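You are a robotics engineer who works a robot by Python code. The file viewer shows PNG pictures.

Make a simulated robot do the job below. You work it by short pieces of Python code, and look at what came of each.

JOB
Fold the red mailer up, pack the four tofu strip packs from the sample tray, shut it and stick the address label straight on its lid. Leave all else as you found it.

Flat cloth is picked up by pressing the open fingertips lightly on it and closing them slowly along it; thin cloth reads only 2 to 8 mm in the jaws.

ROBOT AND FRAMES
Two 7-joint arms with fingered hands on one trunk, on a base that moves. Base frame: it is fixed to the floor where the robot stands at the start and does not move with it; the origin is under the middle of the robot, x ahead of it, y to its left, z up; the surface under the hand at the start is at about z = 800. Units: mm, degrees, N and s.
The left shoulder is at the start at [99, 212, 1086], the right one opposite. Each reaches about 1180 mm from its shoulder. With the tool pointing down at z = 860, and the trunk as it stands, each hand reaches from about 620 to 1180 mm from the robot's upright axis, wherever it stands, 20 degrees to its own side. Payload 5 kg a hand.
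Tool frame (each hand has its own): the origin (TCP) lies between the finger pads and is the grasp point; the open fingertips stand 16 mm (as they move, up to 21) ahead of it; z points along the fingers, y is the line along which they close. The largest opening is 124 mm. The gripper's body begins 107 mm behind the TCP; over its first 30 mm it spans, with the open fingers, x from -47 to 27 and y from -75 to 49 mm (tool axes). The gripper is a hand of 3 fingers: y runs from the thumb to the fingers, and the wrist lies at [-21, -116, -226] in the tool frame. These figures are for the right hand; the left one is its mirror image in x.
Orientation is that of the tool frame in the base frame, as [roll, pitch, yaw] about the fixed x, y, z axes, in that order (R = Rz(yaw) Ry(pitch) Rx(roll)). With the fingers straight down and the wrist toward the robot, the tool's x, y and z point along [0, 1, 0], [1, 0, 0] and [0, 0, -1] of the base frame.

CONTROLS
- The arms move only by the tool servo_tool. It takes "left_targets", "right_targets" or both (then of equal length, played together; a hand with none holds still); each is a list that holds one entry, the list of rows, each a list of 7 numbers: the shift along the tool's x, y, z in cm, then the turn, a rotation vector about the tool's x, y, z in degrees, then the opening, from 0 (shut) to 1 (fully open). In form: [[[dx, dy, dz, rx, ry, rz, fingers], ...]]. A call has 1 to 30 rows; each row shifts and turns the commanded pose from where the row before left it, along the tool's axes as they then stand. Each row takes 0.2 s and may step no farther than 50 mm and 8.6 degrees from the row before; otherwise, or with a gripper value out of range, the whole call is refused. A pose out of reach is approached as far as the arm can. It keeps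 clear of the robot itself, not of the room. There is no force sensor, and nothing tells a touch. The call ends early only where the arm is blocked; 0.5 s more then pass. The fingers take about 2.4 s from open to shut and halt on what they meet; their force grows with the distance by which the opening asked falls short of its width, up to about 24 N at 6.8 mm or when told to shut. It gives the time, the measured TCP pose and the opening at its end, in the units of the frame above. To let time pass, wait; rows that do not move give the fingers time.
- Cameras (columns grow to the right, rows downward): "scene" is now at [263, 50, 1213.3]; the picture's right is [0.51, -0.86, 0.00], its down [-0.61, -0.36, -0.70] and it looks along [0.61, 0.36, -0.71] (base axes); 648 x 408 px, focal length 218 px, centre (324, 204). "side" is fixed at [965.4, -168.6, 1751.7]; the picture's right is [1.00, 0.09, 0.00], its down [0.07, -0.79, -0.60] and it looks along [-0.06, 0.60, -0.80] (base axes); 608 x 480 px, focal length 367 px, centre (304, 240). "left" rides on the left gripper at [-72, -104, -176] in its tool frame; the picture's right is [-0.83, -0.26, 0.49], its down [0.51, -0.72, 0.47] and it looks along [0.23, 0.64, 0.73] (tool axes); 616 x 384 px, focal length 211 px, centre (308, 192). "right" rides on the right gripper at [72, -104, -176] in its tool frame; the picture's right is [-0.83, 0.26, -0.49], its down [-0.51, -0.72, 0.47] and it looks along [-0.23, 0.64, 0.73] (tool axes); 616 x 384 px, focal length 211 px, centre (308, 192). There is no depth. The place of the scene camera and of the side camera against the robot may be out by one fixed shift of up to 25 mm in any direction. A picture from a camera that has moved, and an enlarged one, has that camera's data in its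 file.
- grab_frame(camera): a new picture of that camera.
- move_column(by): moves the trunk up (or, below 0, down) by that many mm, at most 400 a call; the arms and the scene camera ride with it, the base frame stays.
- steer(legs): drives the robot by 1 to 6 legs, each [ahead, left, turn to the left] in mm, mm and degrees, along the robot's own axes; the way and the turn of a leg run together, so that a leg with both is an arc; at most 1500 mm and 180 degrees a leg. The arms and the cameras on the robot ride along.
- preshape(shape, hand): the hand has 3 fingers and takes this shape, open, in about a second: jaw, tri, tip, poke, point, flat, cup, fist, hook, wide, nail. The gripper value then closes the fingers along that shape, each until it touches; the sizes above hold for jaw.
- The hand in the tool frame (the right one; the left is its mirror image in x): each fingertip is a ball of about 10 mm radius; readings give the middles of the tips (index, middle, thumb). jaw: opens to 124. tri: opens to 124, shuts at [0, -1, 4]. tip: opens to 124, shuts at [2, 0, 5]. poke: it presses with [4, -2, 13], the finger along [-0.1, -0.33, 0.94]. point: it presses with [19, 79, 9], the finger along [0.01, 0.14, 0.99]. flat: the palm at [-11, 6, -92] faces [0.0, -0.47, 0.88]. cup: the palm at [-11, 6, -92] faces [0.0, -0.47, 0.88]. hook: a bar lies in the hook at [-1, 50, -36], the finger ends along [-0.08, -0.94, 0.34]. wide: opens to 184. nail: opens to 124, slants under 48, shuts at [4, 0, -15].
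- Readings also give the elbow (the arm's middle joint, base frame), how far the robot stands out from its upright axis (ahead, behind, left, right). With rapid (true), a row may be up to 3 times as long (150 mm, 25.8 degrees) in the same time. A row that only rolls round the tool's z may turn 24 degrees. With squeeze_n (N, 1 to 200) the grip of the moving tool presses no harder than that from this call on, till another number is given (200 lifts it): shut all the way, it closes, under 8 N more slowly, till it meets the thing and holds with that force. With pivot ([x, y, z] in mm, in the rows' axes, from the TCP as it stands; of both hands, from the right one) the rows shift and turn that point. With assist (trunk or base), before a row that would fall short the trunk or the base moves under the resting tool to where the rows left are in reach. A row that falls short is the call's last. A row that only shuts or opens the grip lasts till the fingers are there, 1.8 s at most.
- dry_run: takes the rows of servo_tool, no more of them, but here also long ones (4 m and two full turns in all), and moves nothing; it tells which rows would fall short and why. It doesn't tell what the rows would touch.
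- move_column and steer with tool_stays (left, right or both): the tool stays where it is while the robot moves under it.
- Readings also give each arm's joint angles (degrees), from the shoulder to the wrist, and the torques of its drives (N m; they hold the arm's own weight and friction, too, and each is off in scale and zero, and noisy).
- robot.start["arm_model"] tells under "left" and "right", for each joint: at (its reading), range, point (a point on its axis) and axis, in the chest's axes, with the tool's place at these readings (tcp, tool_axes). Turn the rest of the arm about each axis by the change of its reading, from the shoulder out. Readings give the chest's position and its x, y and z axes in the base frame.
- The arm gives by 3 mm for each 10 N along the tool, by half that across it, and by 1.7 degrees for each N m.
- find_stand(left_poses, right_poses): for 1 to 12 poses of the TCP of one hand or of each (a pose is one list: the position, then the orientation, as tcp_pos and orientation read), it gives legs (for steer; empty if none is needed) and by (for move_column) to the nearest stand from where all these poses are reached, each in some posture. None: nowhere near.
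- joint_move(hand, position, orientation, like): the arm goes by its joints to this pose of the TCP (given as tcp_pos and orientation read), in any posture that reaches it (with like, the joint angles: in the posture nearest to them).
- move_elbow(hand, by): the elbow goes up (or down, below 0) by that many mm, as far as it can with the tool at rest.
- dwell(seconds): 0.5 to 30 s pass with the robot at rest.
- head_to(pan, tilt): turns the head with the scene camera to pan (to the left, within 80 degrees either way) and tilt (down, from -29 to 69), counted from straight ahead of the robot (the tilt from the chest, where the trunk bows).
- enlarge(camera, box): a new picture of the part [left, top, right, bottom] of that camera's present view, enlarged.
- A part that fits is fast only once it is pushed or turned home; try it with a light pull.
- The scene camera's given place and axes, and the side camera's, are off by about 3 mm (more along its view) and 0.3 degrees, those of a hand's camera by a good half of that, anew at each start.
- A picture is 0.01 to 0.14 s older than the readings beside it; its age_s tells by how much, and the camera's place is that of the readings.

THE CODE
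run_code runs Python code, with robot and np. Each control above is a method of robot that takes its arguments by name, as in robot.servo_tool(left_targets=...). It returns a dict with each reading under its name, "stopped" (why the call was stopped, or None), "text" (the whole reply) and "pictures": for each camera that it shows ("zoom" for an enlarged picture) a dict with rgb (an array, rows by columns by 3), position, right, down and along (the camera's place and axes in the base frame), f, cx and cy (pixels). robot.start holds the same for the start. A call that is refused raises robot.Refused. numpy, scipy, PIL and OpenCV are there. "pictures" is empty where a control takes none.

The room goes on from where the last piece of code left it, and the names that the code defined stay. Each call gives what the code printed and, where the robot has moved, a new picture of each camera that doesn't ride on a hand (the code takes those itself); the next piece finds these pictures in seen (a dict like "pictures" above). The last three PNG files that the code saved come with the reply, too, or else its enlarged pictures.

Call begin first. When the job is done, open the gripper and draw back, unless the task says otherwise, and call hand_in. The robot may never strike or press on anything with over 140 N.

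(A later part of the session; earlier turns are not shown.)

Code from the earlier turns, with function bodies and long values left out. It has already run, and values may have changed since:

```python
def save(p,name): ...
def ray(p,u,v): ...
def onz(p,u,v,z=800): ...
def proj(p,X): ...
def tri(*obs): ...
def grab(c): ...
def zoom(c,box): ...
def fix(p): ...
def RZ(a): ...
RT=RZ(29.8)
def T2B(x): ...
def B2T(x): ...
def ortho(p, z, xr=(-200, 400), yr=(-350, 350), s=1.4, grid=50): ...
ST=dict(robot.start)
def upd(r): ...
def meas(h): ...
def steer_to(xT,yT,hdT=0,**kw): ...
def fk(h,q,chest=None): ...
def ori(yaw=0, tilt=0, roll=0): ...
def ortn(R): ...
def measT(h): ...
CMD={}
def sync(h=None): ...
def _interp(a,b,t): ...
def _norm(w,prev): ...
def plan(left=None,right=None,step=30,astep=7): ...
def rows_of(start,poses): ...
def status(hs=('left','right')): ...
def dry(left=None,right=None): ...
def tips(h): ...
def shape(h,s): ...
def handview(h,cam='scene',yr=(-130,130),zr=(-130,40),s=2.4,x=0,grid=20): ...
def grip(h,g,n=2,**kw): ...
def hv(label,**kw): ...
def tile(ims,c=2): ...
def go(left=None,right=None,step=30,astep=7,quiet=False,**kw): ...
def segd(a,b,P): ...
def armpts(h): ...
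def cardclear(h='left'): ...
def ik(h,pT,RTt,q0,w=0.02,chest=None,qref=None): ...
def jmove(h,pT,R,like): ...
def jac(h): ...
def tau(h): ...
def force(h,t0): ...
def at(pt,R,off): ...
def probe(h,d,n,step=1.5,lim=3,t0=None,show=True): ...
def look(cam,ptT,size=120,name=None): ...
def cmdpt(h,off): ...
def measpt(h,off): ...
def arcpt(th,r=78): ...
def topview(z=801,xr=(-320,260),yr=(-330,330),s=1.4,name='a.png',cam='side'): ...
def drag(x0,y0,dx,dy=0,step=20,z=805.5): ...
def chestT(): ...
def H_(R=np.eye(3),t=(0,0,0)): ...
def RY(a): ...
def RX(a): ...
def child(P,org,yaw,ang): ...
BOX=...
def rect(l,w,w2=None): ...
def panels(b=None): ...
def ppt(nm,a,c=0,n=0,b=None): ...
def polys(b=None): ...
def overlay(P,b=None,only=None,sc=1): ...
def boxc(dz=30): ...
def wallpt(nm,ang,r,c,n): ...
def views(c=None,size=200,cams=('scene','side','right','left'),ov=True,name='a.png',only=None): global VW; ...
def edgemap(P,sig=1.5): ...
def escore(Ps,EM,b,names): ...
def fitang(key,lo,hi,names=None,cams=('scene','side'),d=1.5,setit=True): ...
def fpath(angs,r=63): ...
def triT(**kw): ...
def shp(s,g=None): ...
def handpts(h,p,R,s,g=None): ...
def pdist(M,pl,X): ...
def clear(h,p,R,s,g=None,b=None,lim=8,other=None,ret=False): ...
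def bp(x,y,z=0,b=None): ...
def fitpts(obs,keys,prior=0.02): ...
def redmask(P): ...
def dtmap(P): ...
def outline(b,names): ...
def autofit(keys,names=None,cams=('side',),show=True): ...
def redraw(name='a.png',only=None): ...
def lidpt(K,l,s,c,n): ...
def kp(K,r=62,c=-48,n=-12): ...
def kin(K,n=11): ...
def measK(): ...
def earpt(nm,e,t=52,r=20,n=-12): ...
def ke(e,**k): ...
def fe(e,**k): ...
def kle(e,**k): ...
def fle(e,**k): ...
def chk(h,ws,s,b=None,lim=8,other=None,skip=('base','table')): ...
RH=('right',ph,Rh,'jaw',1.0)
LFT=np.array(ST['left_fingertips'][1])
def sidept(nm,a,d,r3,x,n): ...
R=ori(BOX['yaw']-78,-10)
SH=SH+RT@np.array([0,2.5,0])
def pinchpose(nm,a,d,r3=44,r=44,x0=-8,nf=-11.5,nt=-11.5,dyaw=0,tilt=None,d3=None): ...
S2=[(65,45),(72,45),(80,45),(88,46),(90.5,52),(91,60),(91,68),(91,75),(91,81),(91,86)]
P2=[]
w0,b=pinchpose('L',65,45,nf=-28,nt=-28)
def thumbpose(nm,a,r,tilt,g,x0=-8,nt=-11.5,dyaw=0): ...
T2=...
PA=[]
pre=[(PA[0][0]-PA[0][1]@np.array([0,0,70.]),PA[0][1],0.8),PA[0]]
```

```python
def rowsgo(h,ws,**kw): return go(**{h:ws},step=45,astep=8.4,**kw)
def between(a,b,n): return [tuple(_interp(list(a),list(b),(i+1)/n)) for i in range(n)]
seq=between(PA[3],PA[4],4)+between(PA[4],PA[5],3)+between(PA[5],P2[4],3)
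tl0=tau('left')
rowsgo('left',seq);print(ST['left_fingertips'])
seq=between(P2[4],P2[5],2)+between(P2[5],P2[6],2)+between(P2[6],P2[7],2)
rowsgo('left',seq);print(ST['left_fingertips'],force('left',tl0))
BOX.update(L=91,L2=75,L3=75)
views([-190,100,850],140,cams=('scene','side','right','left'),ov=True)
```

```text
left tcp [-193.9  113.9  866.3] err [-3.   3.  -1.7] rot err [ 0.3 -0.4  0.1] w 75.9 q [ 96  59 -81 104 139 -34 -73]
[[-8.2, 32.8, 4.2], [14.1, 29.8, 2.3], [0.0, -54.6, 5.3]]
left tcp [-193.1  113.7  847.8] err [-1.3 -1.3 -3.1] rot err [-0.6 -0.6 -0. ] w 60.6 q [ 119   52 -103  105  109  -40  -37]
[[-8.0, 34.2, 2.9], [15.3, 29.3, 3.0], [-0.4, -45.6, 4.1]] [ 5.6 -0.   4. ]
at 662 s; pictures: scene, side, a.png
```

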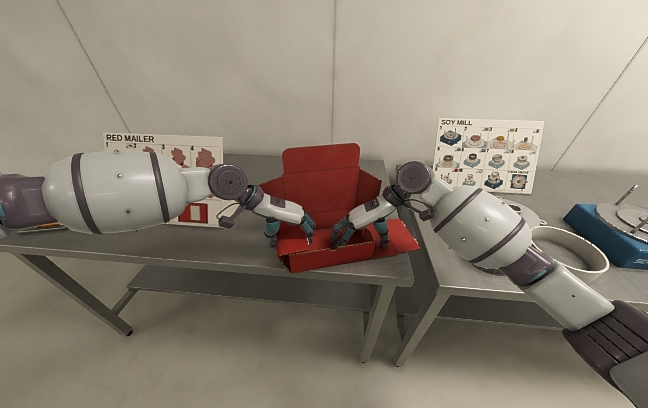

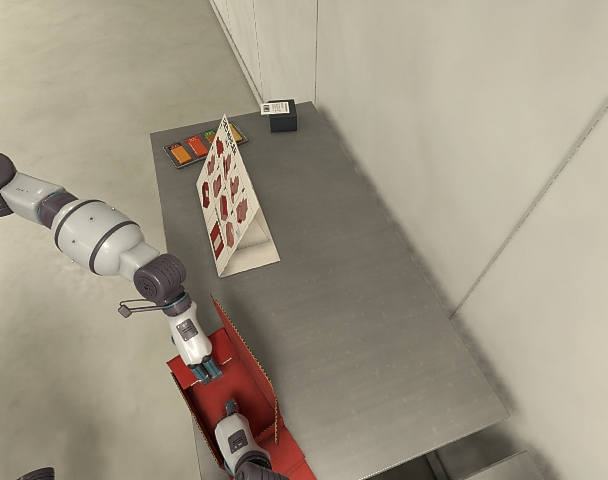

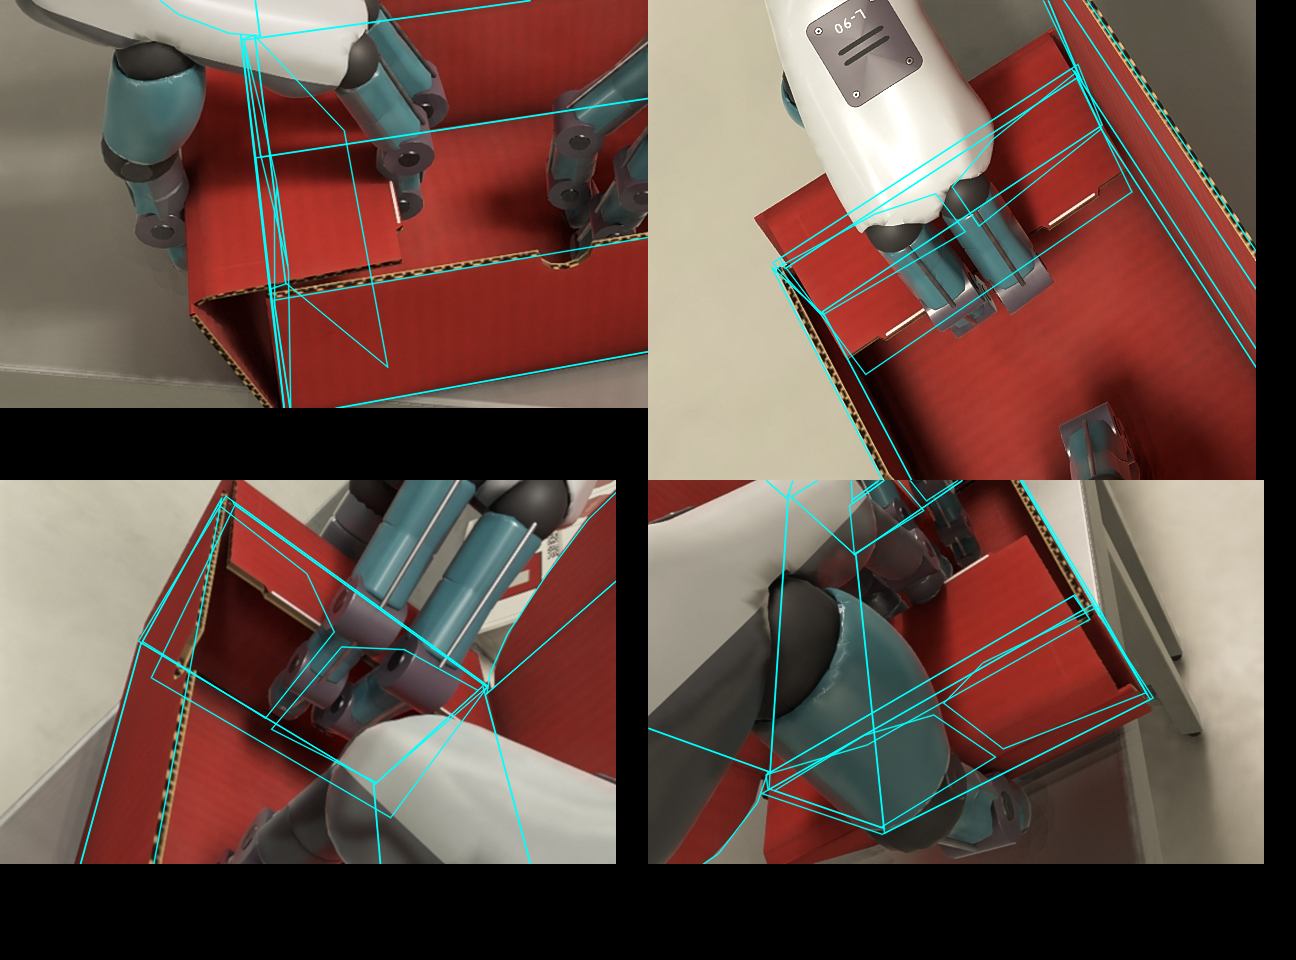

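```python
p,R,g=CMD['left']
go(left=[(p+RZ(BOX['yaw'])@np.array([0,8,0]),R,0.75)]*2,quiet=True);print(ST['left_fingertips'])
R=ori(BOX['yaw']-90,20)
go(left=[(p+RZ(BOX['yaw'])@np.array([0,10,60]),R,0.75),(p+RZ(BOX['yaw'])@np.array([0,40,115]),R,0.75)],step=10)
views([-190,100,860],160,cams=('scene','side','right'),ov=False)
BOX.update(L=69,L2=42,L3=42);autofit(['L','L2','L3'],['L','L3'],cams=('side','scene','right'))
```

```text
[[-7.8, 45.5, 5.4], [16.3, 40.2, 3.7], [0.0, -54.4, 3.6]]
left tcp [-202.3  153.2  967.5] err [-2.  -0.9  1.6] rot err [ 0.2 -0.4 -0.1] w 94.0 q [116  63 -89 108 128 -42 -52]
{'L': 65.1, 'L2': 74.1, 'L3': 12.7} inliers 0.77
at 670 s; pictures: scene, side, a.png
```

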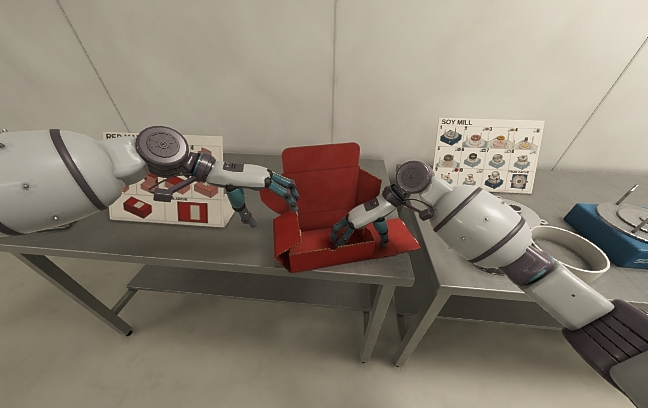

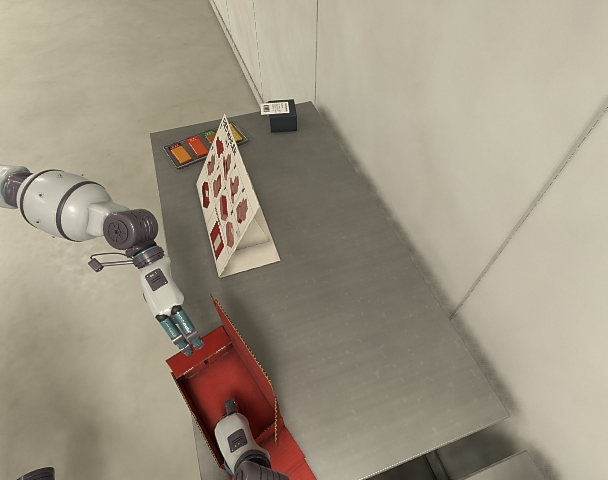

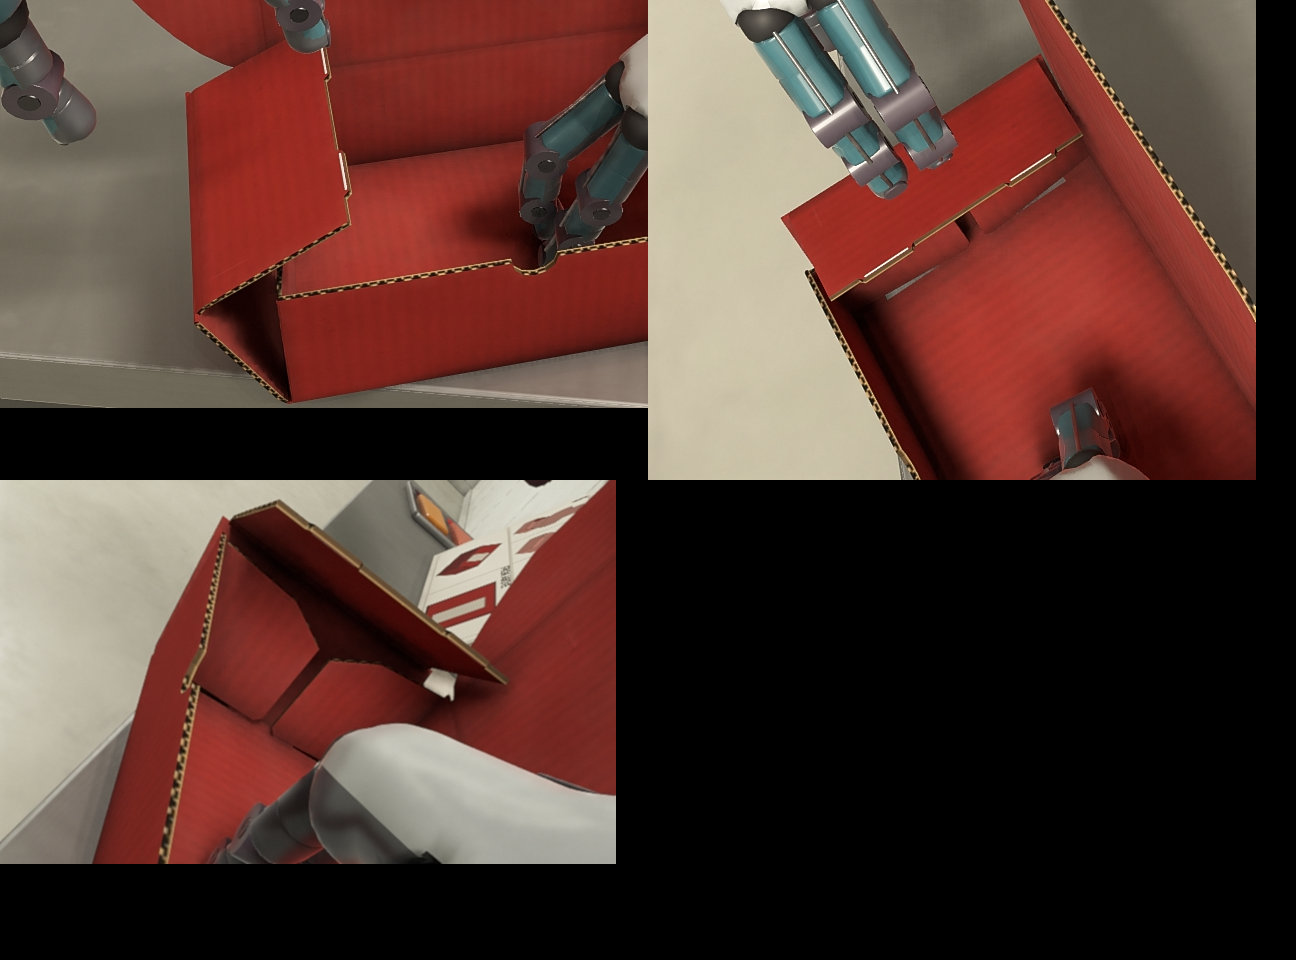

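```python
pt=ppt('L2',3,75,0);print(pt)
a=look('scene',pt,35);b=look('left',pt,45)
save(tile([a['rgb'],overlay(a,only=['L','L2','L3']),b['rgb']],3),'a.png')
```

```text
[-266.8  144.6  874.6]
at 672 s; pictures: a.png
```

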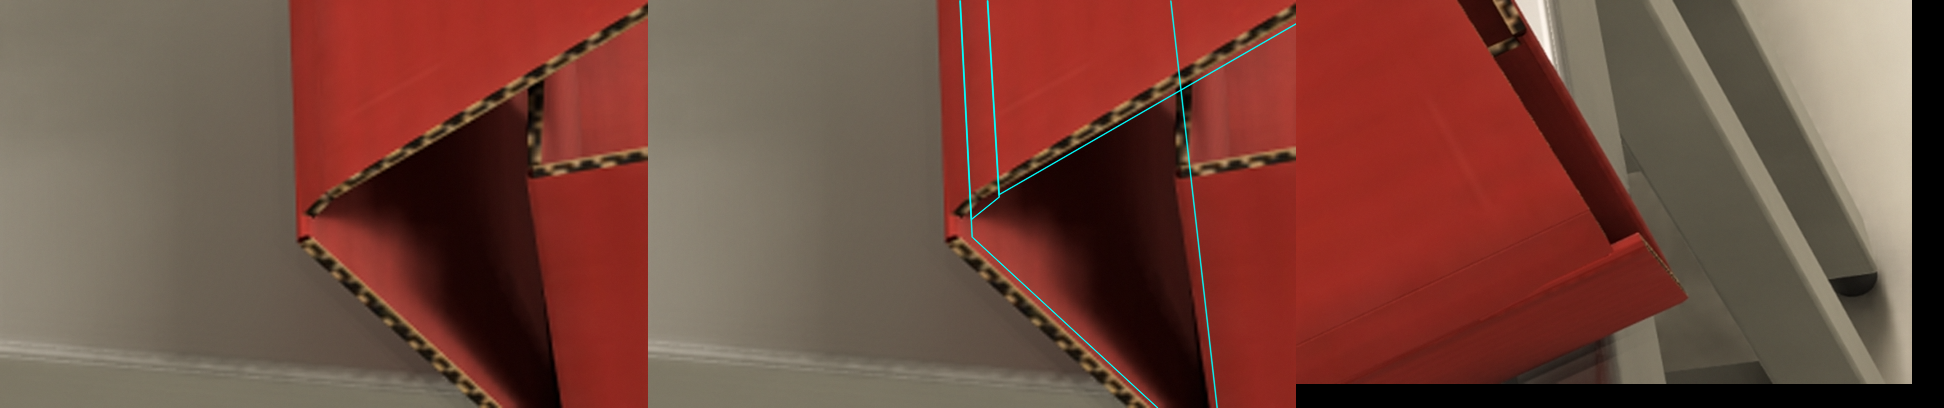

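```python
def tp(s,yt,zt,tilt,g,x0=-8,dyaw=0,half=None):
    R=ori(BOX['yaw']-s*(90-dyaw),tilt);Pt=bp(x0,s*yt,zt)
    return (Pt+R@np.array([0,(10.5+62*g) if half is None else half,-3.]),R,g)
def tipsB(h):
    M=panels()['base'][0];return (tips(h)-M[:3,3])@M[:3,:3]
g=0.38
grip('left',g,3);print(ST['left_fingertips'])
A=[tp(1,180,95,38,g),tp(1,166,64,38,g),tp(1,148,61,38,g),tp(1,131,58,37,g),tp(1,130,58,20,g),tp(1,130,58,0,g),tp(1,130,58,-12,g)]
for w,(a,d,d3) in zip(A,[(65,78,9),(65,78,9),(78,78,9),(90,78,9),(90,90,9),(90,95,27),(90,95,42)]): print(clear('left',w[0],w[1],'jaw',g,{**BOX,'L':a,'L2':d,'L3':d3},lim=12,other=RH))
go(left=A[:2],step=10);cardclear()
go(left=A[2:4],step=5);print(tipsB('left'))
BOX.update(L=90,L2=80,L3=5)
views([-190,100,860],140,cams=('scene','side'),ov=True,name='b.png')
go(left=A[4:6],step=5,astep=4);print(tipsB('left'))
BOX.update(L=90,L2=95,L3=27)
views([-190,100,850],140,cams=('scene','side','right'),ov=True)
```

```text
[[-8.0, 32.6, 5.4], [15.3, 32.5, 4.6], [-0.1, -34.5, 3.5]]
{}
{'L': (1.4, 't3'), 'L2': (1.5, 't3'), 'L3': (-4.4, 'i3')}
{'L': (1.5, 't3'), 'L2': (7.2, 't3'), 'L3': (-2.0, 'i3')}
{'FL': (6.4, 't3'), 'KL': (9.4, 't3'), 'L': (-2.2, 't3'), 'L2': (11.1, 't3'), 'L3': (1.6, 'i3')}
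{'FL': (5.3, 't3'), 'KL': (8.5, 't3'), 'L': (-3.2, 't3'), 'L2': (10.7, 't3'), 'L3': (-5.4, 'i3')}
{'FL': (5.5, 't3'), 'KL': (8.7, 't3'), 'L': (-3.0, 't3'), 'L2': (8.1, 't3'), 'L3': (-5.3, 'i3')}
{'FL': (5.8, 't3'), 'KL': (8.9, 't3'), 'L': (-2.8, 't3'), 'L2': (5.3, 't3'), 'L3': (-2.4, 'i3')}
left tcp [-201.5  151.1  887.6] err [-2.2  1.6 -0.7] rot err [ 0.1 -0.3 -0. ] w 46.2 q [ 86  62 -68 103 146 -39 -81]
card clearance: upper 516 fore 142 hand 157 cam 254 elbow [-590.1  627.7 1050.1] wrist [-228.3  378.2  993.9]
left tcp [-193.8  114.8  882.9] err [-2.  -0.2  1. ] rot err [-0.3 -0.3 -0.1] w 46.8 q [ 87  59 -70 103 142 -36 -77]
[[-18.1  76.6  97.3]
 [  5.2  77.2  98. ]
 [ -9.6 132.   58.2]]
left tcp [-191.3  105.8  863.3] err [-1.6  0.2  1.3] rot err [-0.1 -0.2 -0.3] w 49.0 q [118  50 -98 105 104 -47 -31]
[[-17.6  63.9  56.9]
 [  5.7  62.8  58.6]
 [ -9.1 133.6  59.4]]
at 686 s; pictures: scene, side, b.png, a.png
```

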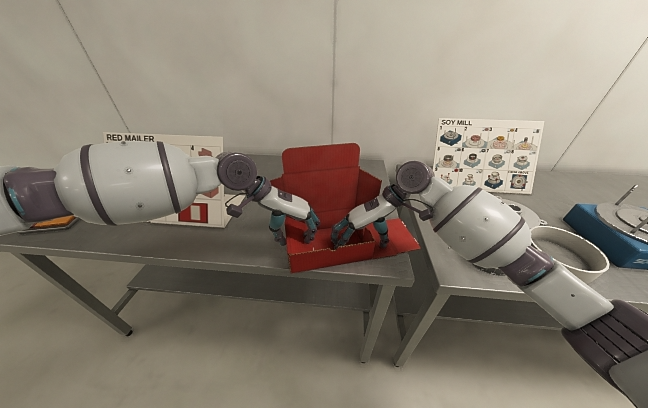

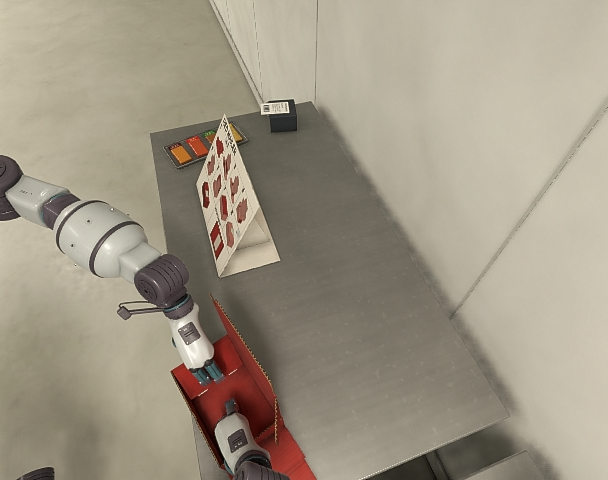

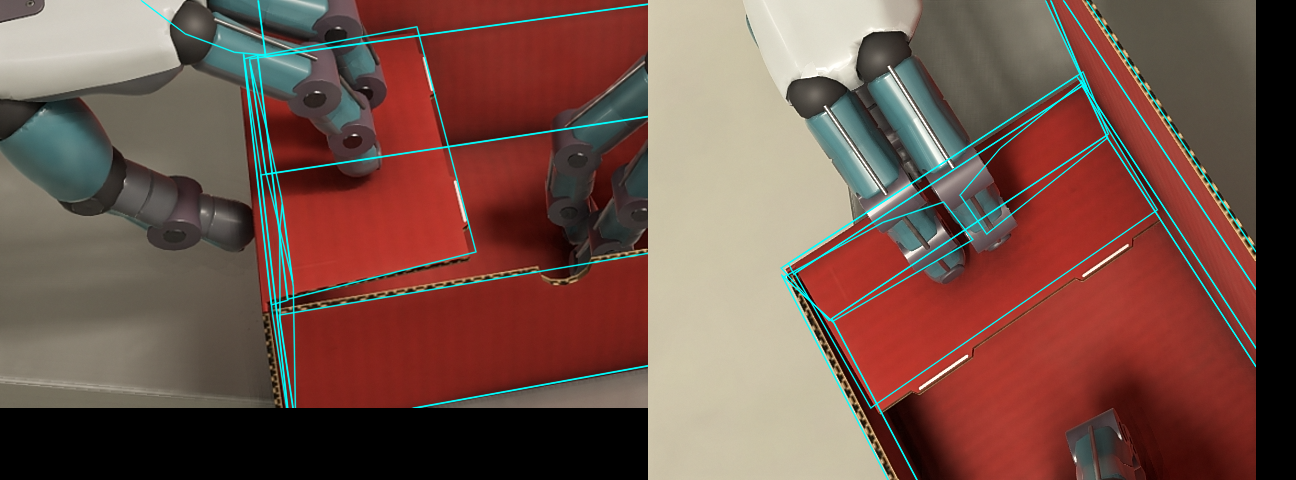

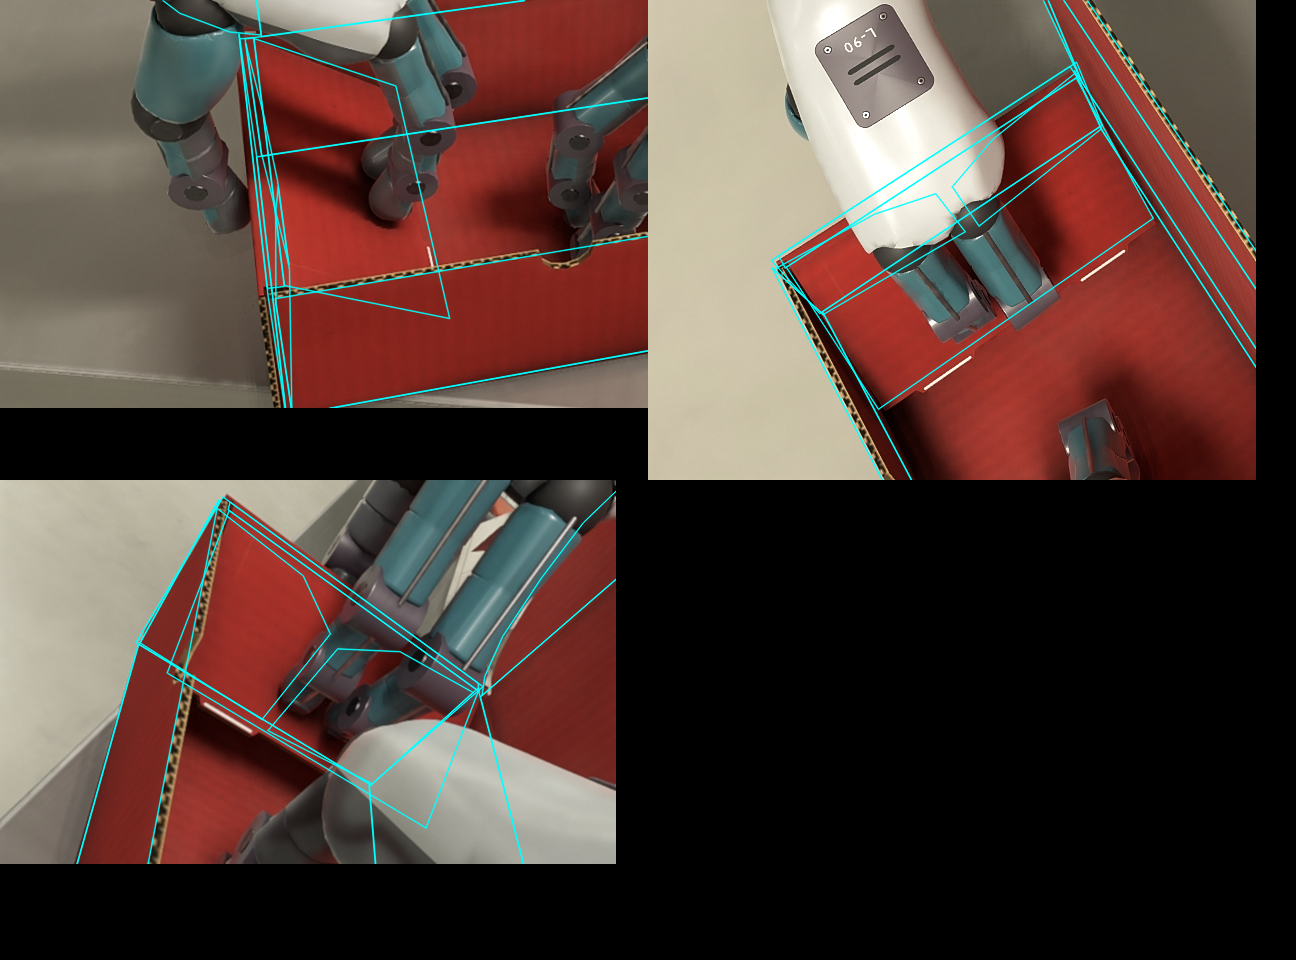

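```python
go(left=[tp(1,131,56,-12,g)],step=5,astep=4);print(tipsB('left'))
def closestep(h,s,g,yt,zt,tilt,x0=-8,ang=True):
    # close first, then put the thumb (as it reads) back on its place
    th=np.array(ST[h+'_fingertips'][2]);g0=CMD[h][2]
    w=tp(s,yt,zt,tilt,g,x0,half=-th[1]-62*(g0-g)*0.5)
    go(**{h:[w,(None,)]},step=45,astep=8,quiet=True)
    th=np.array(ST[h+'_fingertips'][2]);w=tp(s,yt,zt,tilt,g,x0,half=-th[1])
    go(**{h:[w]},quiet=True)
    print(g,'w',ST[h+'_gripper_width'],'tool y',np.array(ST[h+'_fingertips'])[:,1],'box y,z',tipsB(h)[:,1:].ravel(),'err',measT(h)[0]-CMD[h][0])
for g_,zt,tl in((0.32,51,-12),(0.26,46,-12),(0.20,42,-11)):
    closestep('left',1,g_,131.5,zt,tl)
BOX.update(L=90,L2=95,L3=62)
views([-190,100,840],120,cams=('scene','side','right'),ov=True)
```

```text
left tcp [-191.9  106.9  854.5] err [-1.9  0.3  1.6] rot err [-0.1 -0.6 -0.3] w 47.1 q [ 123   44 -103  104   98  -55  -22]
[[-17.9  67.   41.5]
 [  6.5  65.4  42.5]
 [ -8.7 131.8  57.4]]
0.32 w 40.5 tool y [ 29.3  29.5 -31.4] box y,z [ 74.5  39.   74.2  39.5 133.7  52.3] err [-1.9 -1.9  2.2]
0.26 w 32.8 tool y [ 23.   23.9 -26. ] box y,z [ 82.7  37.3  81.9  36.6 130.7  47.1] err [-1.4 -0.   2.3]
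0.2 w 28.4 tool y [ 20.5  21.1 -21.9] box y,z [ 90.   35.   89.   36.6 131.1  45.3] err [-1.7 -0.4  2.4]
at 697 s; pictures: scene, side, a.png
```

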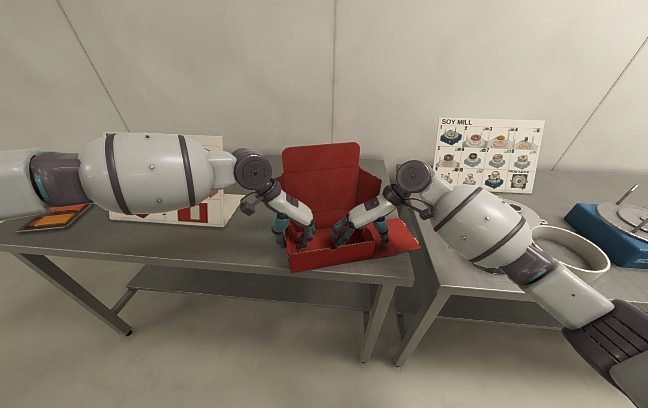

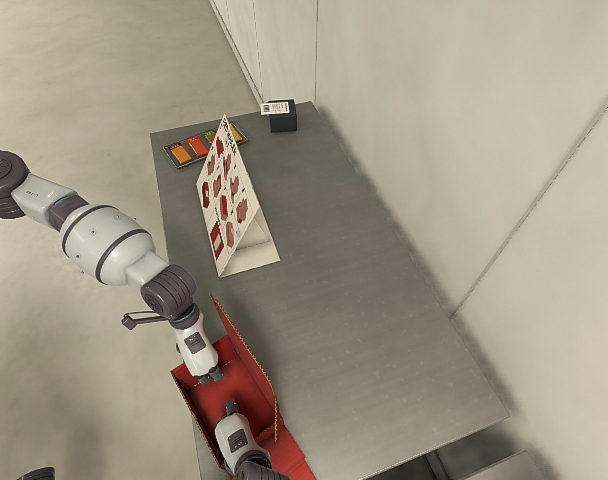

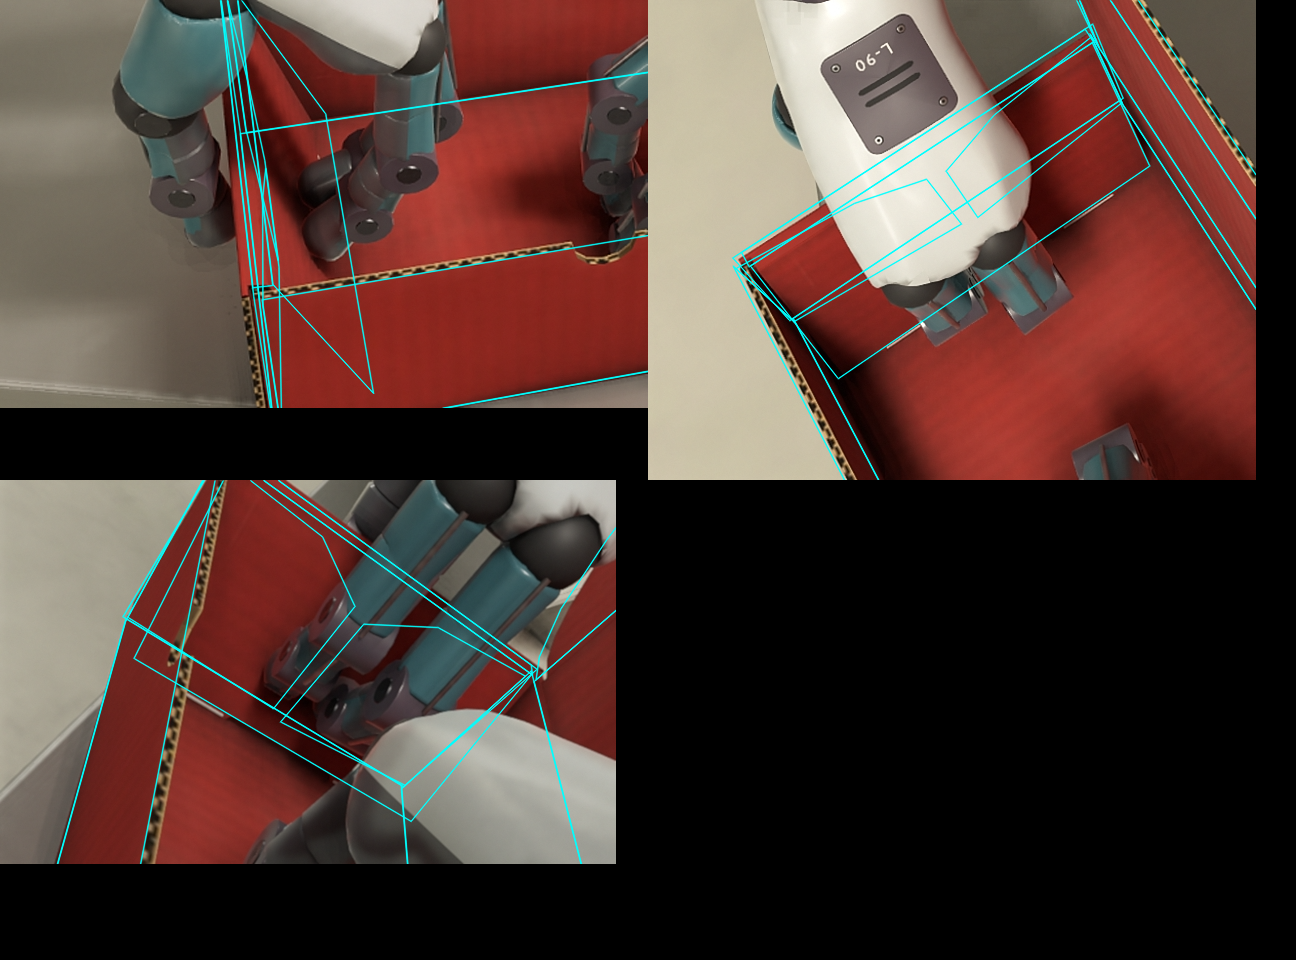

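```python
for g_,zt,tl in((0.14,38,-9),(0.08,35,-6),(0.02,33,-4)):
    closestep('left',1,g_,131.5,zt,tl)
BOX.update(L=90,L2=90,L3=90)
a=look('side',bp(0,110,20),95);b=look('right',bp(0,110,20),90);c=look('scene',bp(-20,110,50),90)
save(tile([a['rgb'],b['rgb'],c['rgb']]),'a.png')
```

```text
0.14 w 23.4 tool y [ 17.6  18.4 -20.1] box y,z [ 94.4  35.1  93.3  36.4 131.4  42.6] err [-1.3 -0.4  4.2]
0.08 w 21.9 tool y [ 16.8  17.5 -18.9] box y,z [ 97.6  34.4  96.6  36.4 132.8  41.2] err [-1.2  1.2  4.9]
0.02 w 22.3 tool y [ 16.8  17.  -17.6] box y,z [ 98.6  34.4  98.1  37.2 132.7  38.7] err [-2.   0.8  5.6]
at 704 s; pictures: scene, side, a.png
```

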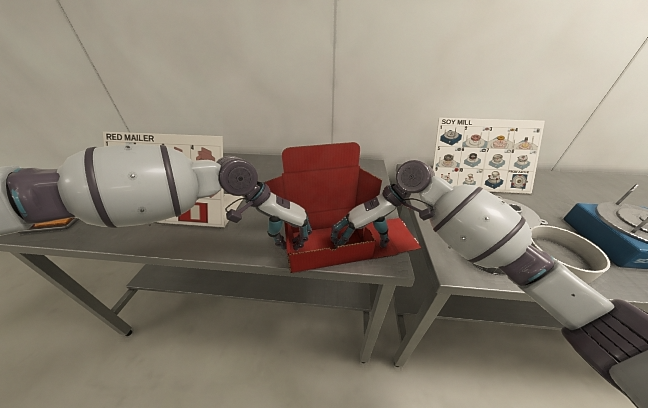

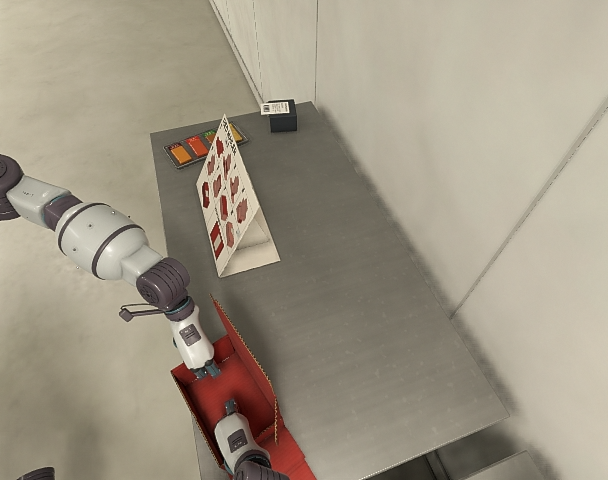

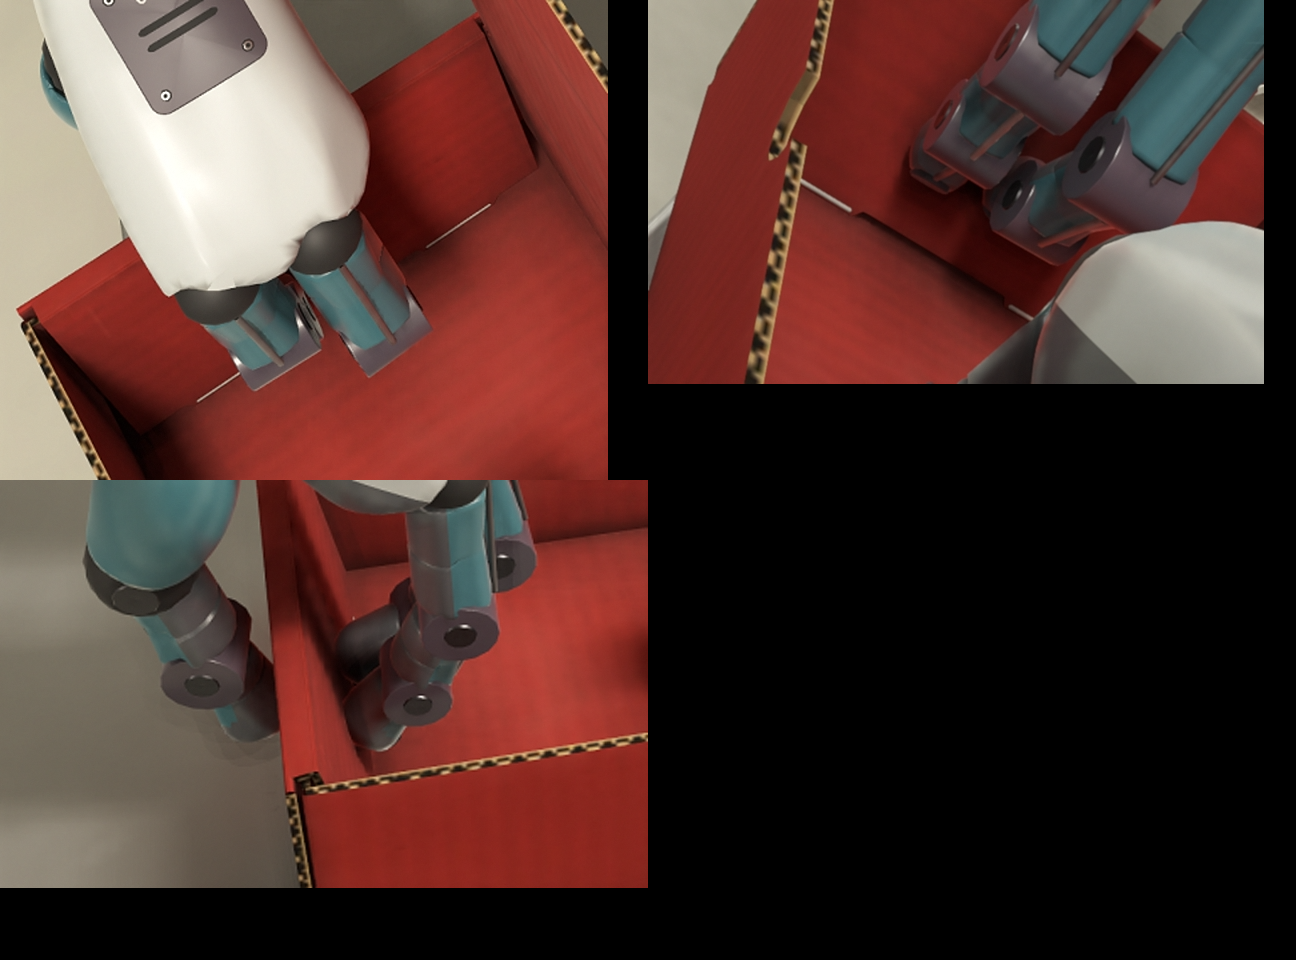

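```python
for dz in (3,3,2,2):
    p,R,g=CMD['left']
    go(left=[(p+[0,0,dz],R,0.0),(None,)],quiet=True)
    print('w',ST['left_gripper_width'],'tool y',np.array(ST['left_fingertips'])[:,1],'box y,z',tipsB('left')[:,1:].ravel(),'err',measT('left')[0]-CMD['left'][0])
def tabview(s=1,h='right'):
    a=look('side',bp(0,110*s,20),95);b=look(h,bp(0,110*s,10),70);c=look('scene',bp(-20,110*s,50),90)
    save(tile([a['rgb'],b['rgb'],c['rgb']]),'a.png')
tabview()
```

```text
w 21.0 tool y [ 13.8  14.  -15.9] box y,z [100.8  34.8 100.4  36.8 130.3  37.9] err [-2.1  0.2  1.2]
w 16.9 tool y [ 12.7  13.1 -14.5] box y,z [103.2  37.3 102.6  39.2 130.3  40. ] err [-0.9  1.8  0.1]
w 14.3 tool y [ 10.6  10.8 -14.5] box y,z [106.1  37.5 105.6  40.3 131.   40.8] err [-2.2  2.2 -1.1]
w 13.4 tool y [ 10.4  10.8 -13.7] box y,z [106.7  38.1 106.   40.8 130.5  41.6] err [-2.3  2.6 -2.6]
at 711 s; pictures: scene, side, a.png
```

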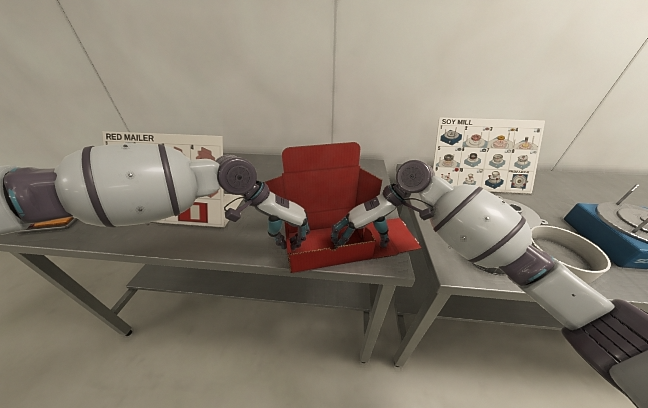

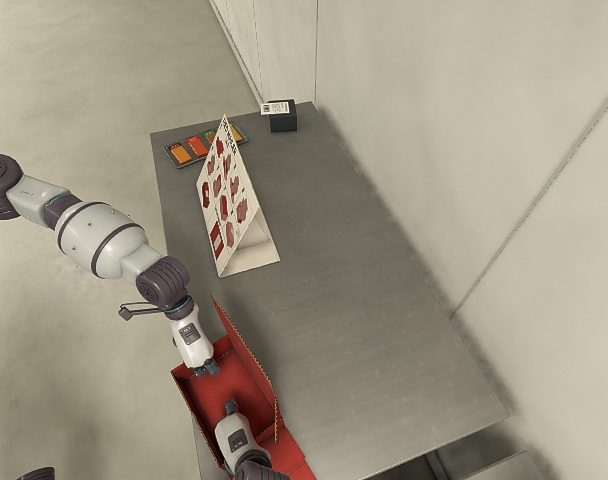

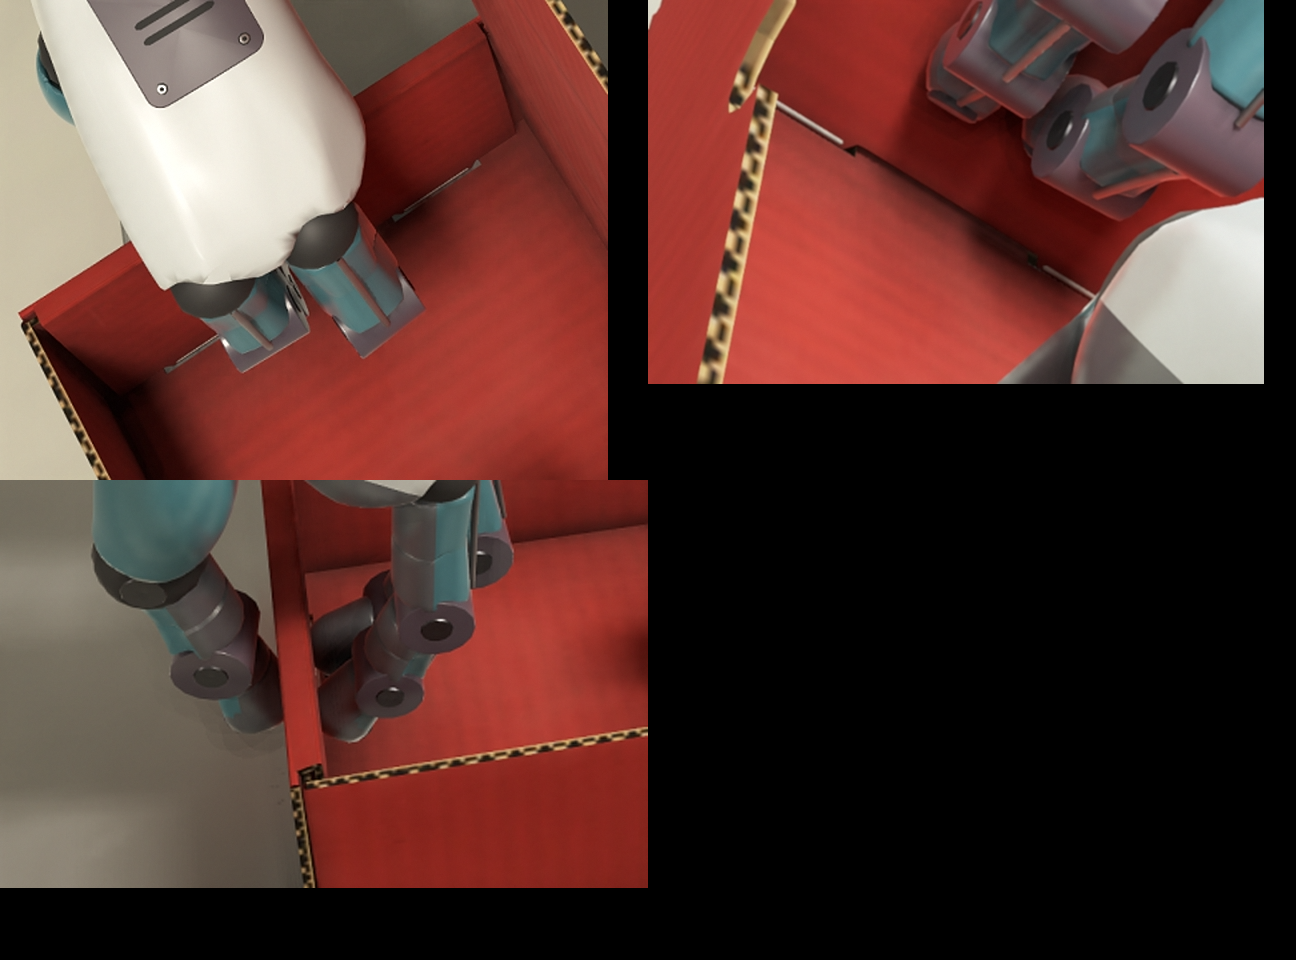

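```python
tl0=tau('left')
for dz in (-4,-4,-4,-3):
    p,R,g=CMD['left']
    go(left=[(p+[0,0,dz],R,0.0),(None,)],quiet=True)
    print('w',ST['left_gripper_width'],'box y,z',tipsB('left')[:,1:].ravel(),'err',measT('left')[0]-CMD['left'][0],force('left',tl0))
tabview()
```

```text
w 11.2 box y,z [106.2  38.6 106.3  39.9 131.7  40.2] err [-2.2  2.1  1.4] [ 0.4 -1.9 -7.3]
w 11.2 box y,z [106.2  38.2 106.4  39.6 131.8  39.8] err [-2.4  2.1  5. ] [  0.1  -3.4 -14.1]
w 12.2 box y,z [108.   38.  105.8  37.9 130.5  39.2] err [-1.2  1.8  7.3] [  1.2  -2.7 -20.7]
w 12.5 box y,z [107.3  36.1 105.7  37.  130.4  38.2] err [-2.   1.5  9.3] [  3.2  -3.7 -25.7]
at 718 s; pictures: scene, side, a.png
```

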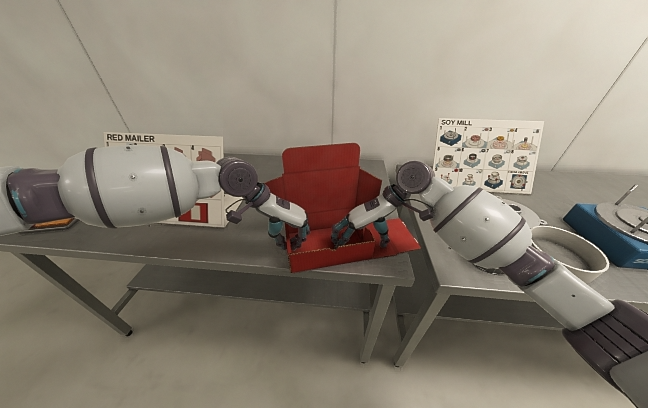

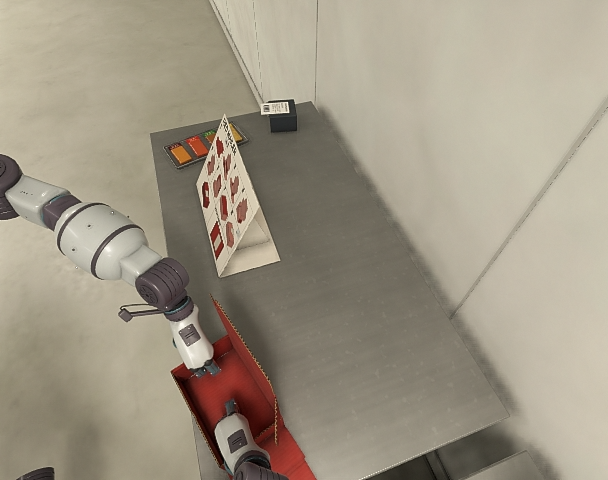

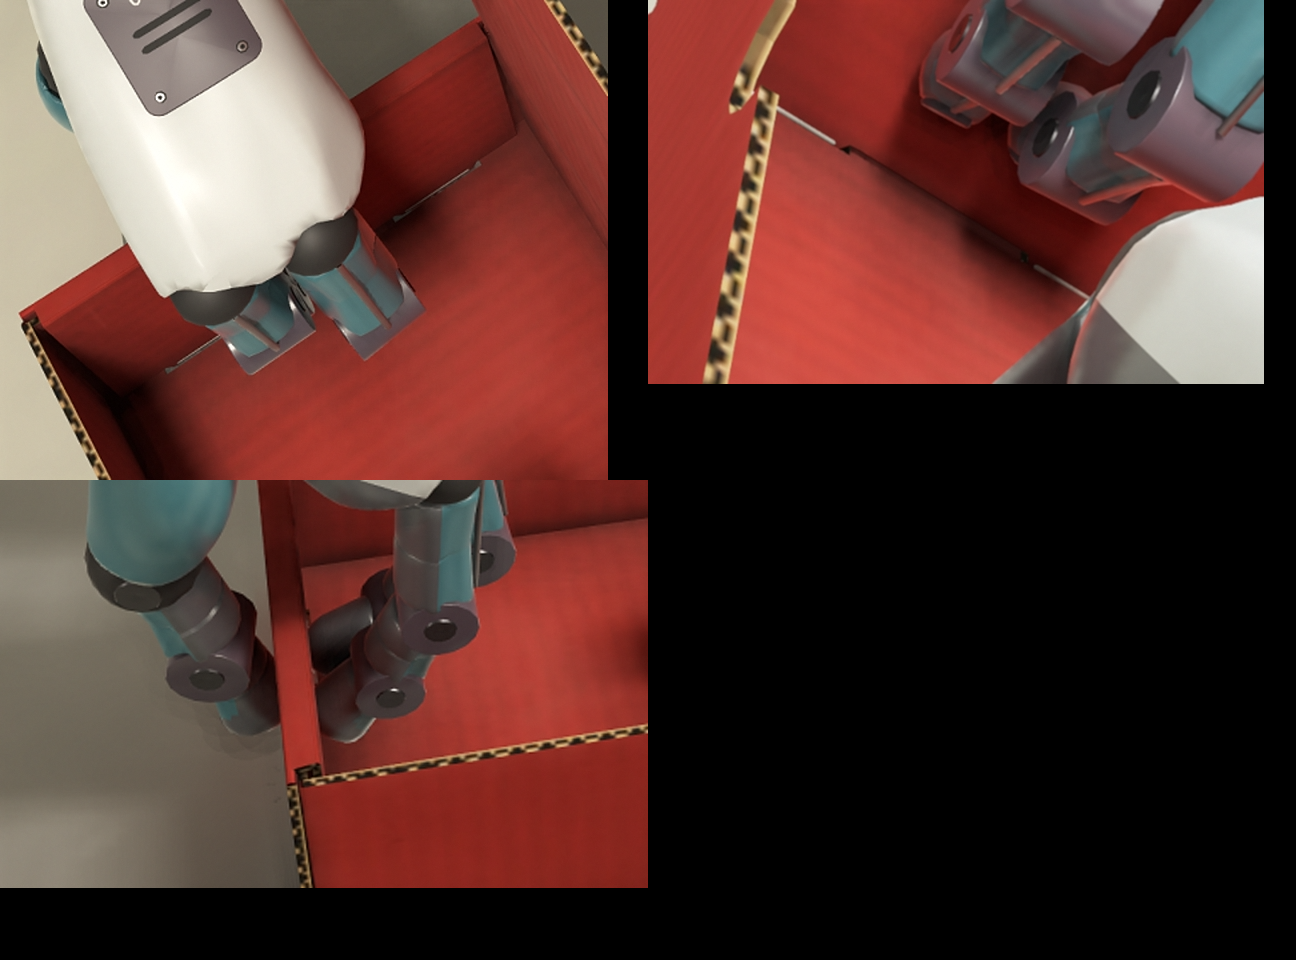

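```python
p,R,g=CMD['left']
go(left=[(p+[0,0,6],R,0.0)],quiet=True)
go(left=[(None,None,0.16),(None,)],quiet=True);print(tipsB('left'))
go(left=[(None,None,0.3),(None,)],quiet=True);print(tipsB('left'))
tabview()
```

```text
[[-17.4 100.4  32.8]
 [  7.8  97.5  31.7]
 [ -7.4 132.2  34. ]]
[[-16.4  83.8  28.5]
 [  7.2  84.8  28.7]
 [ -8.1 142.1  33.8]]
at 725 s; pictures: scene, side, a.png
```

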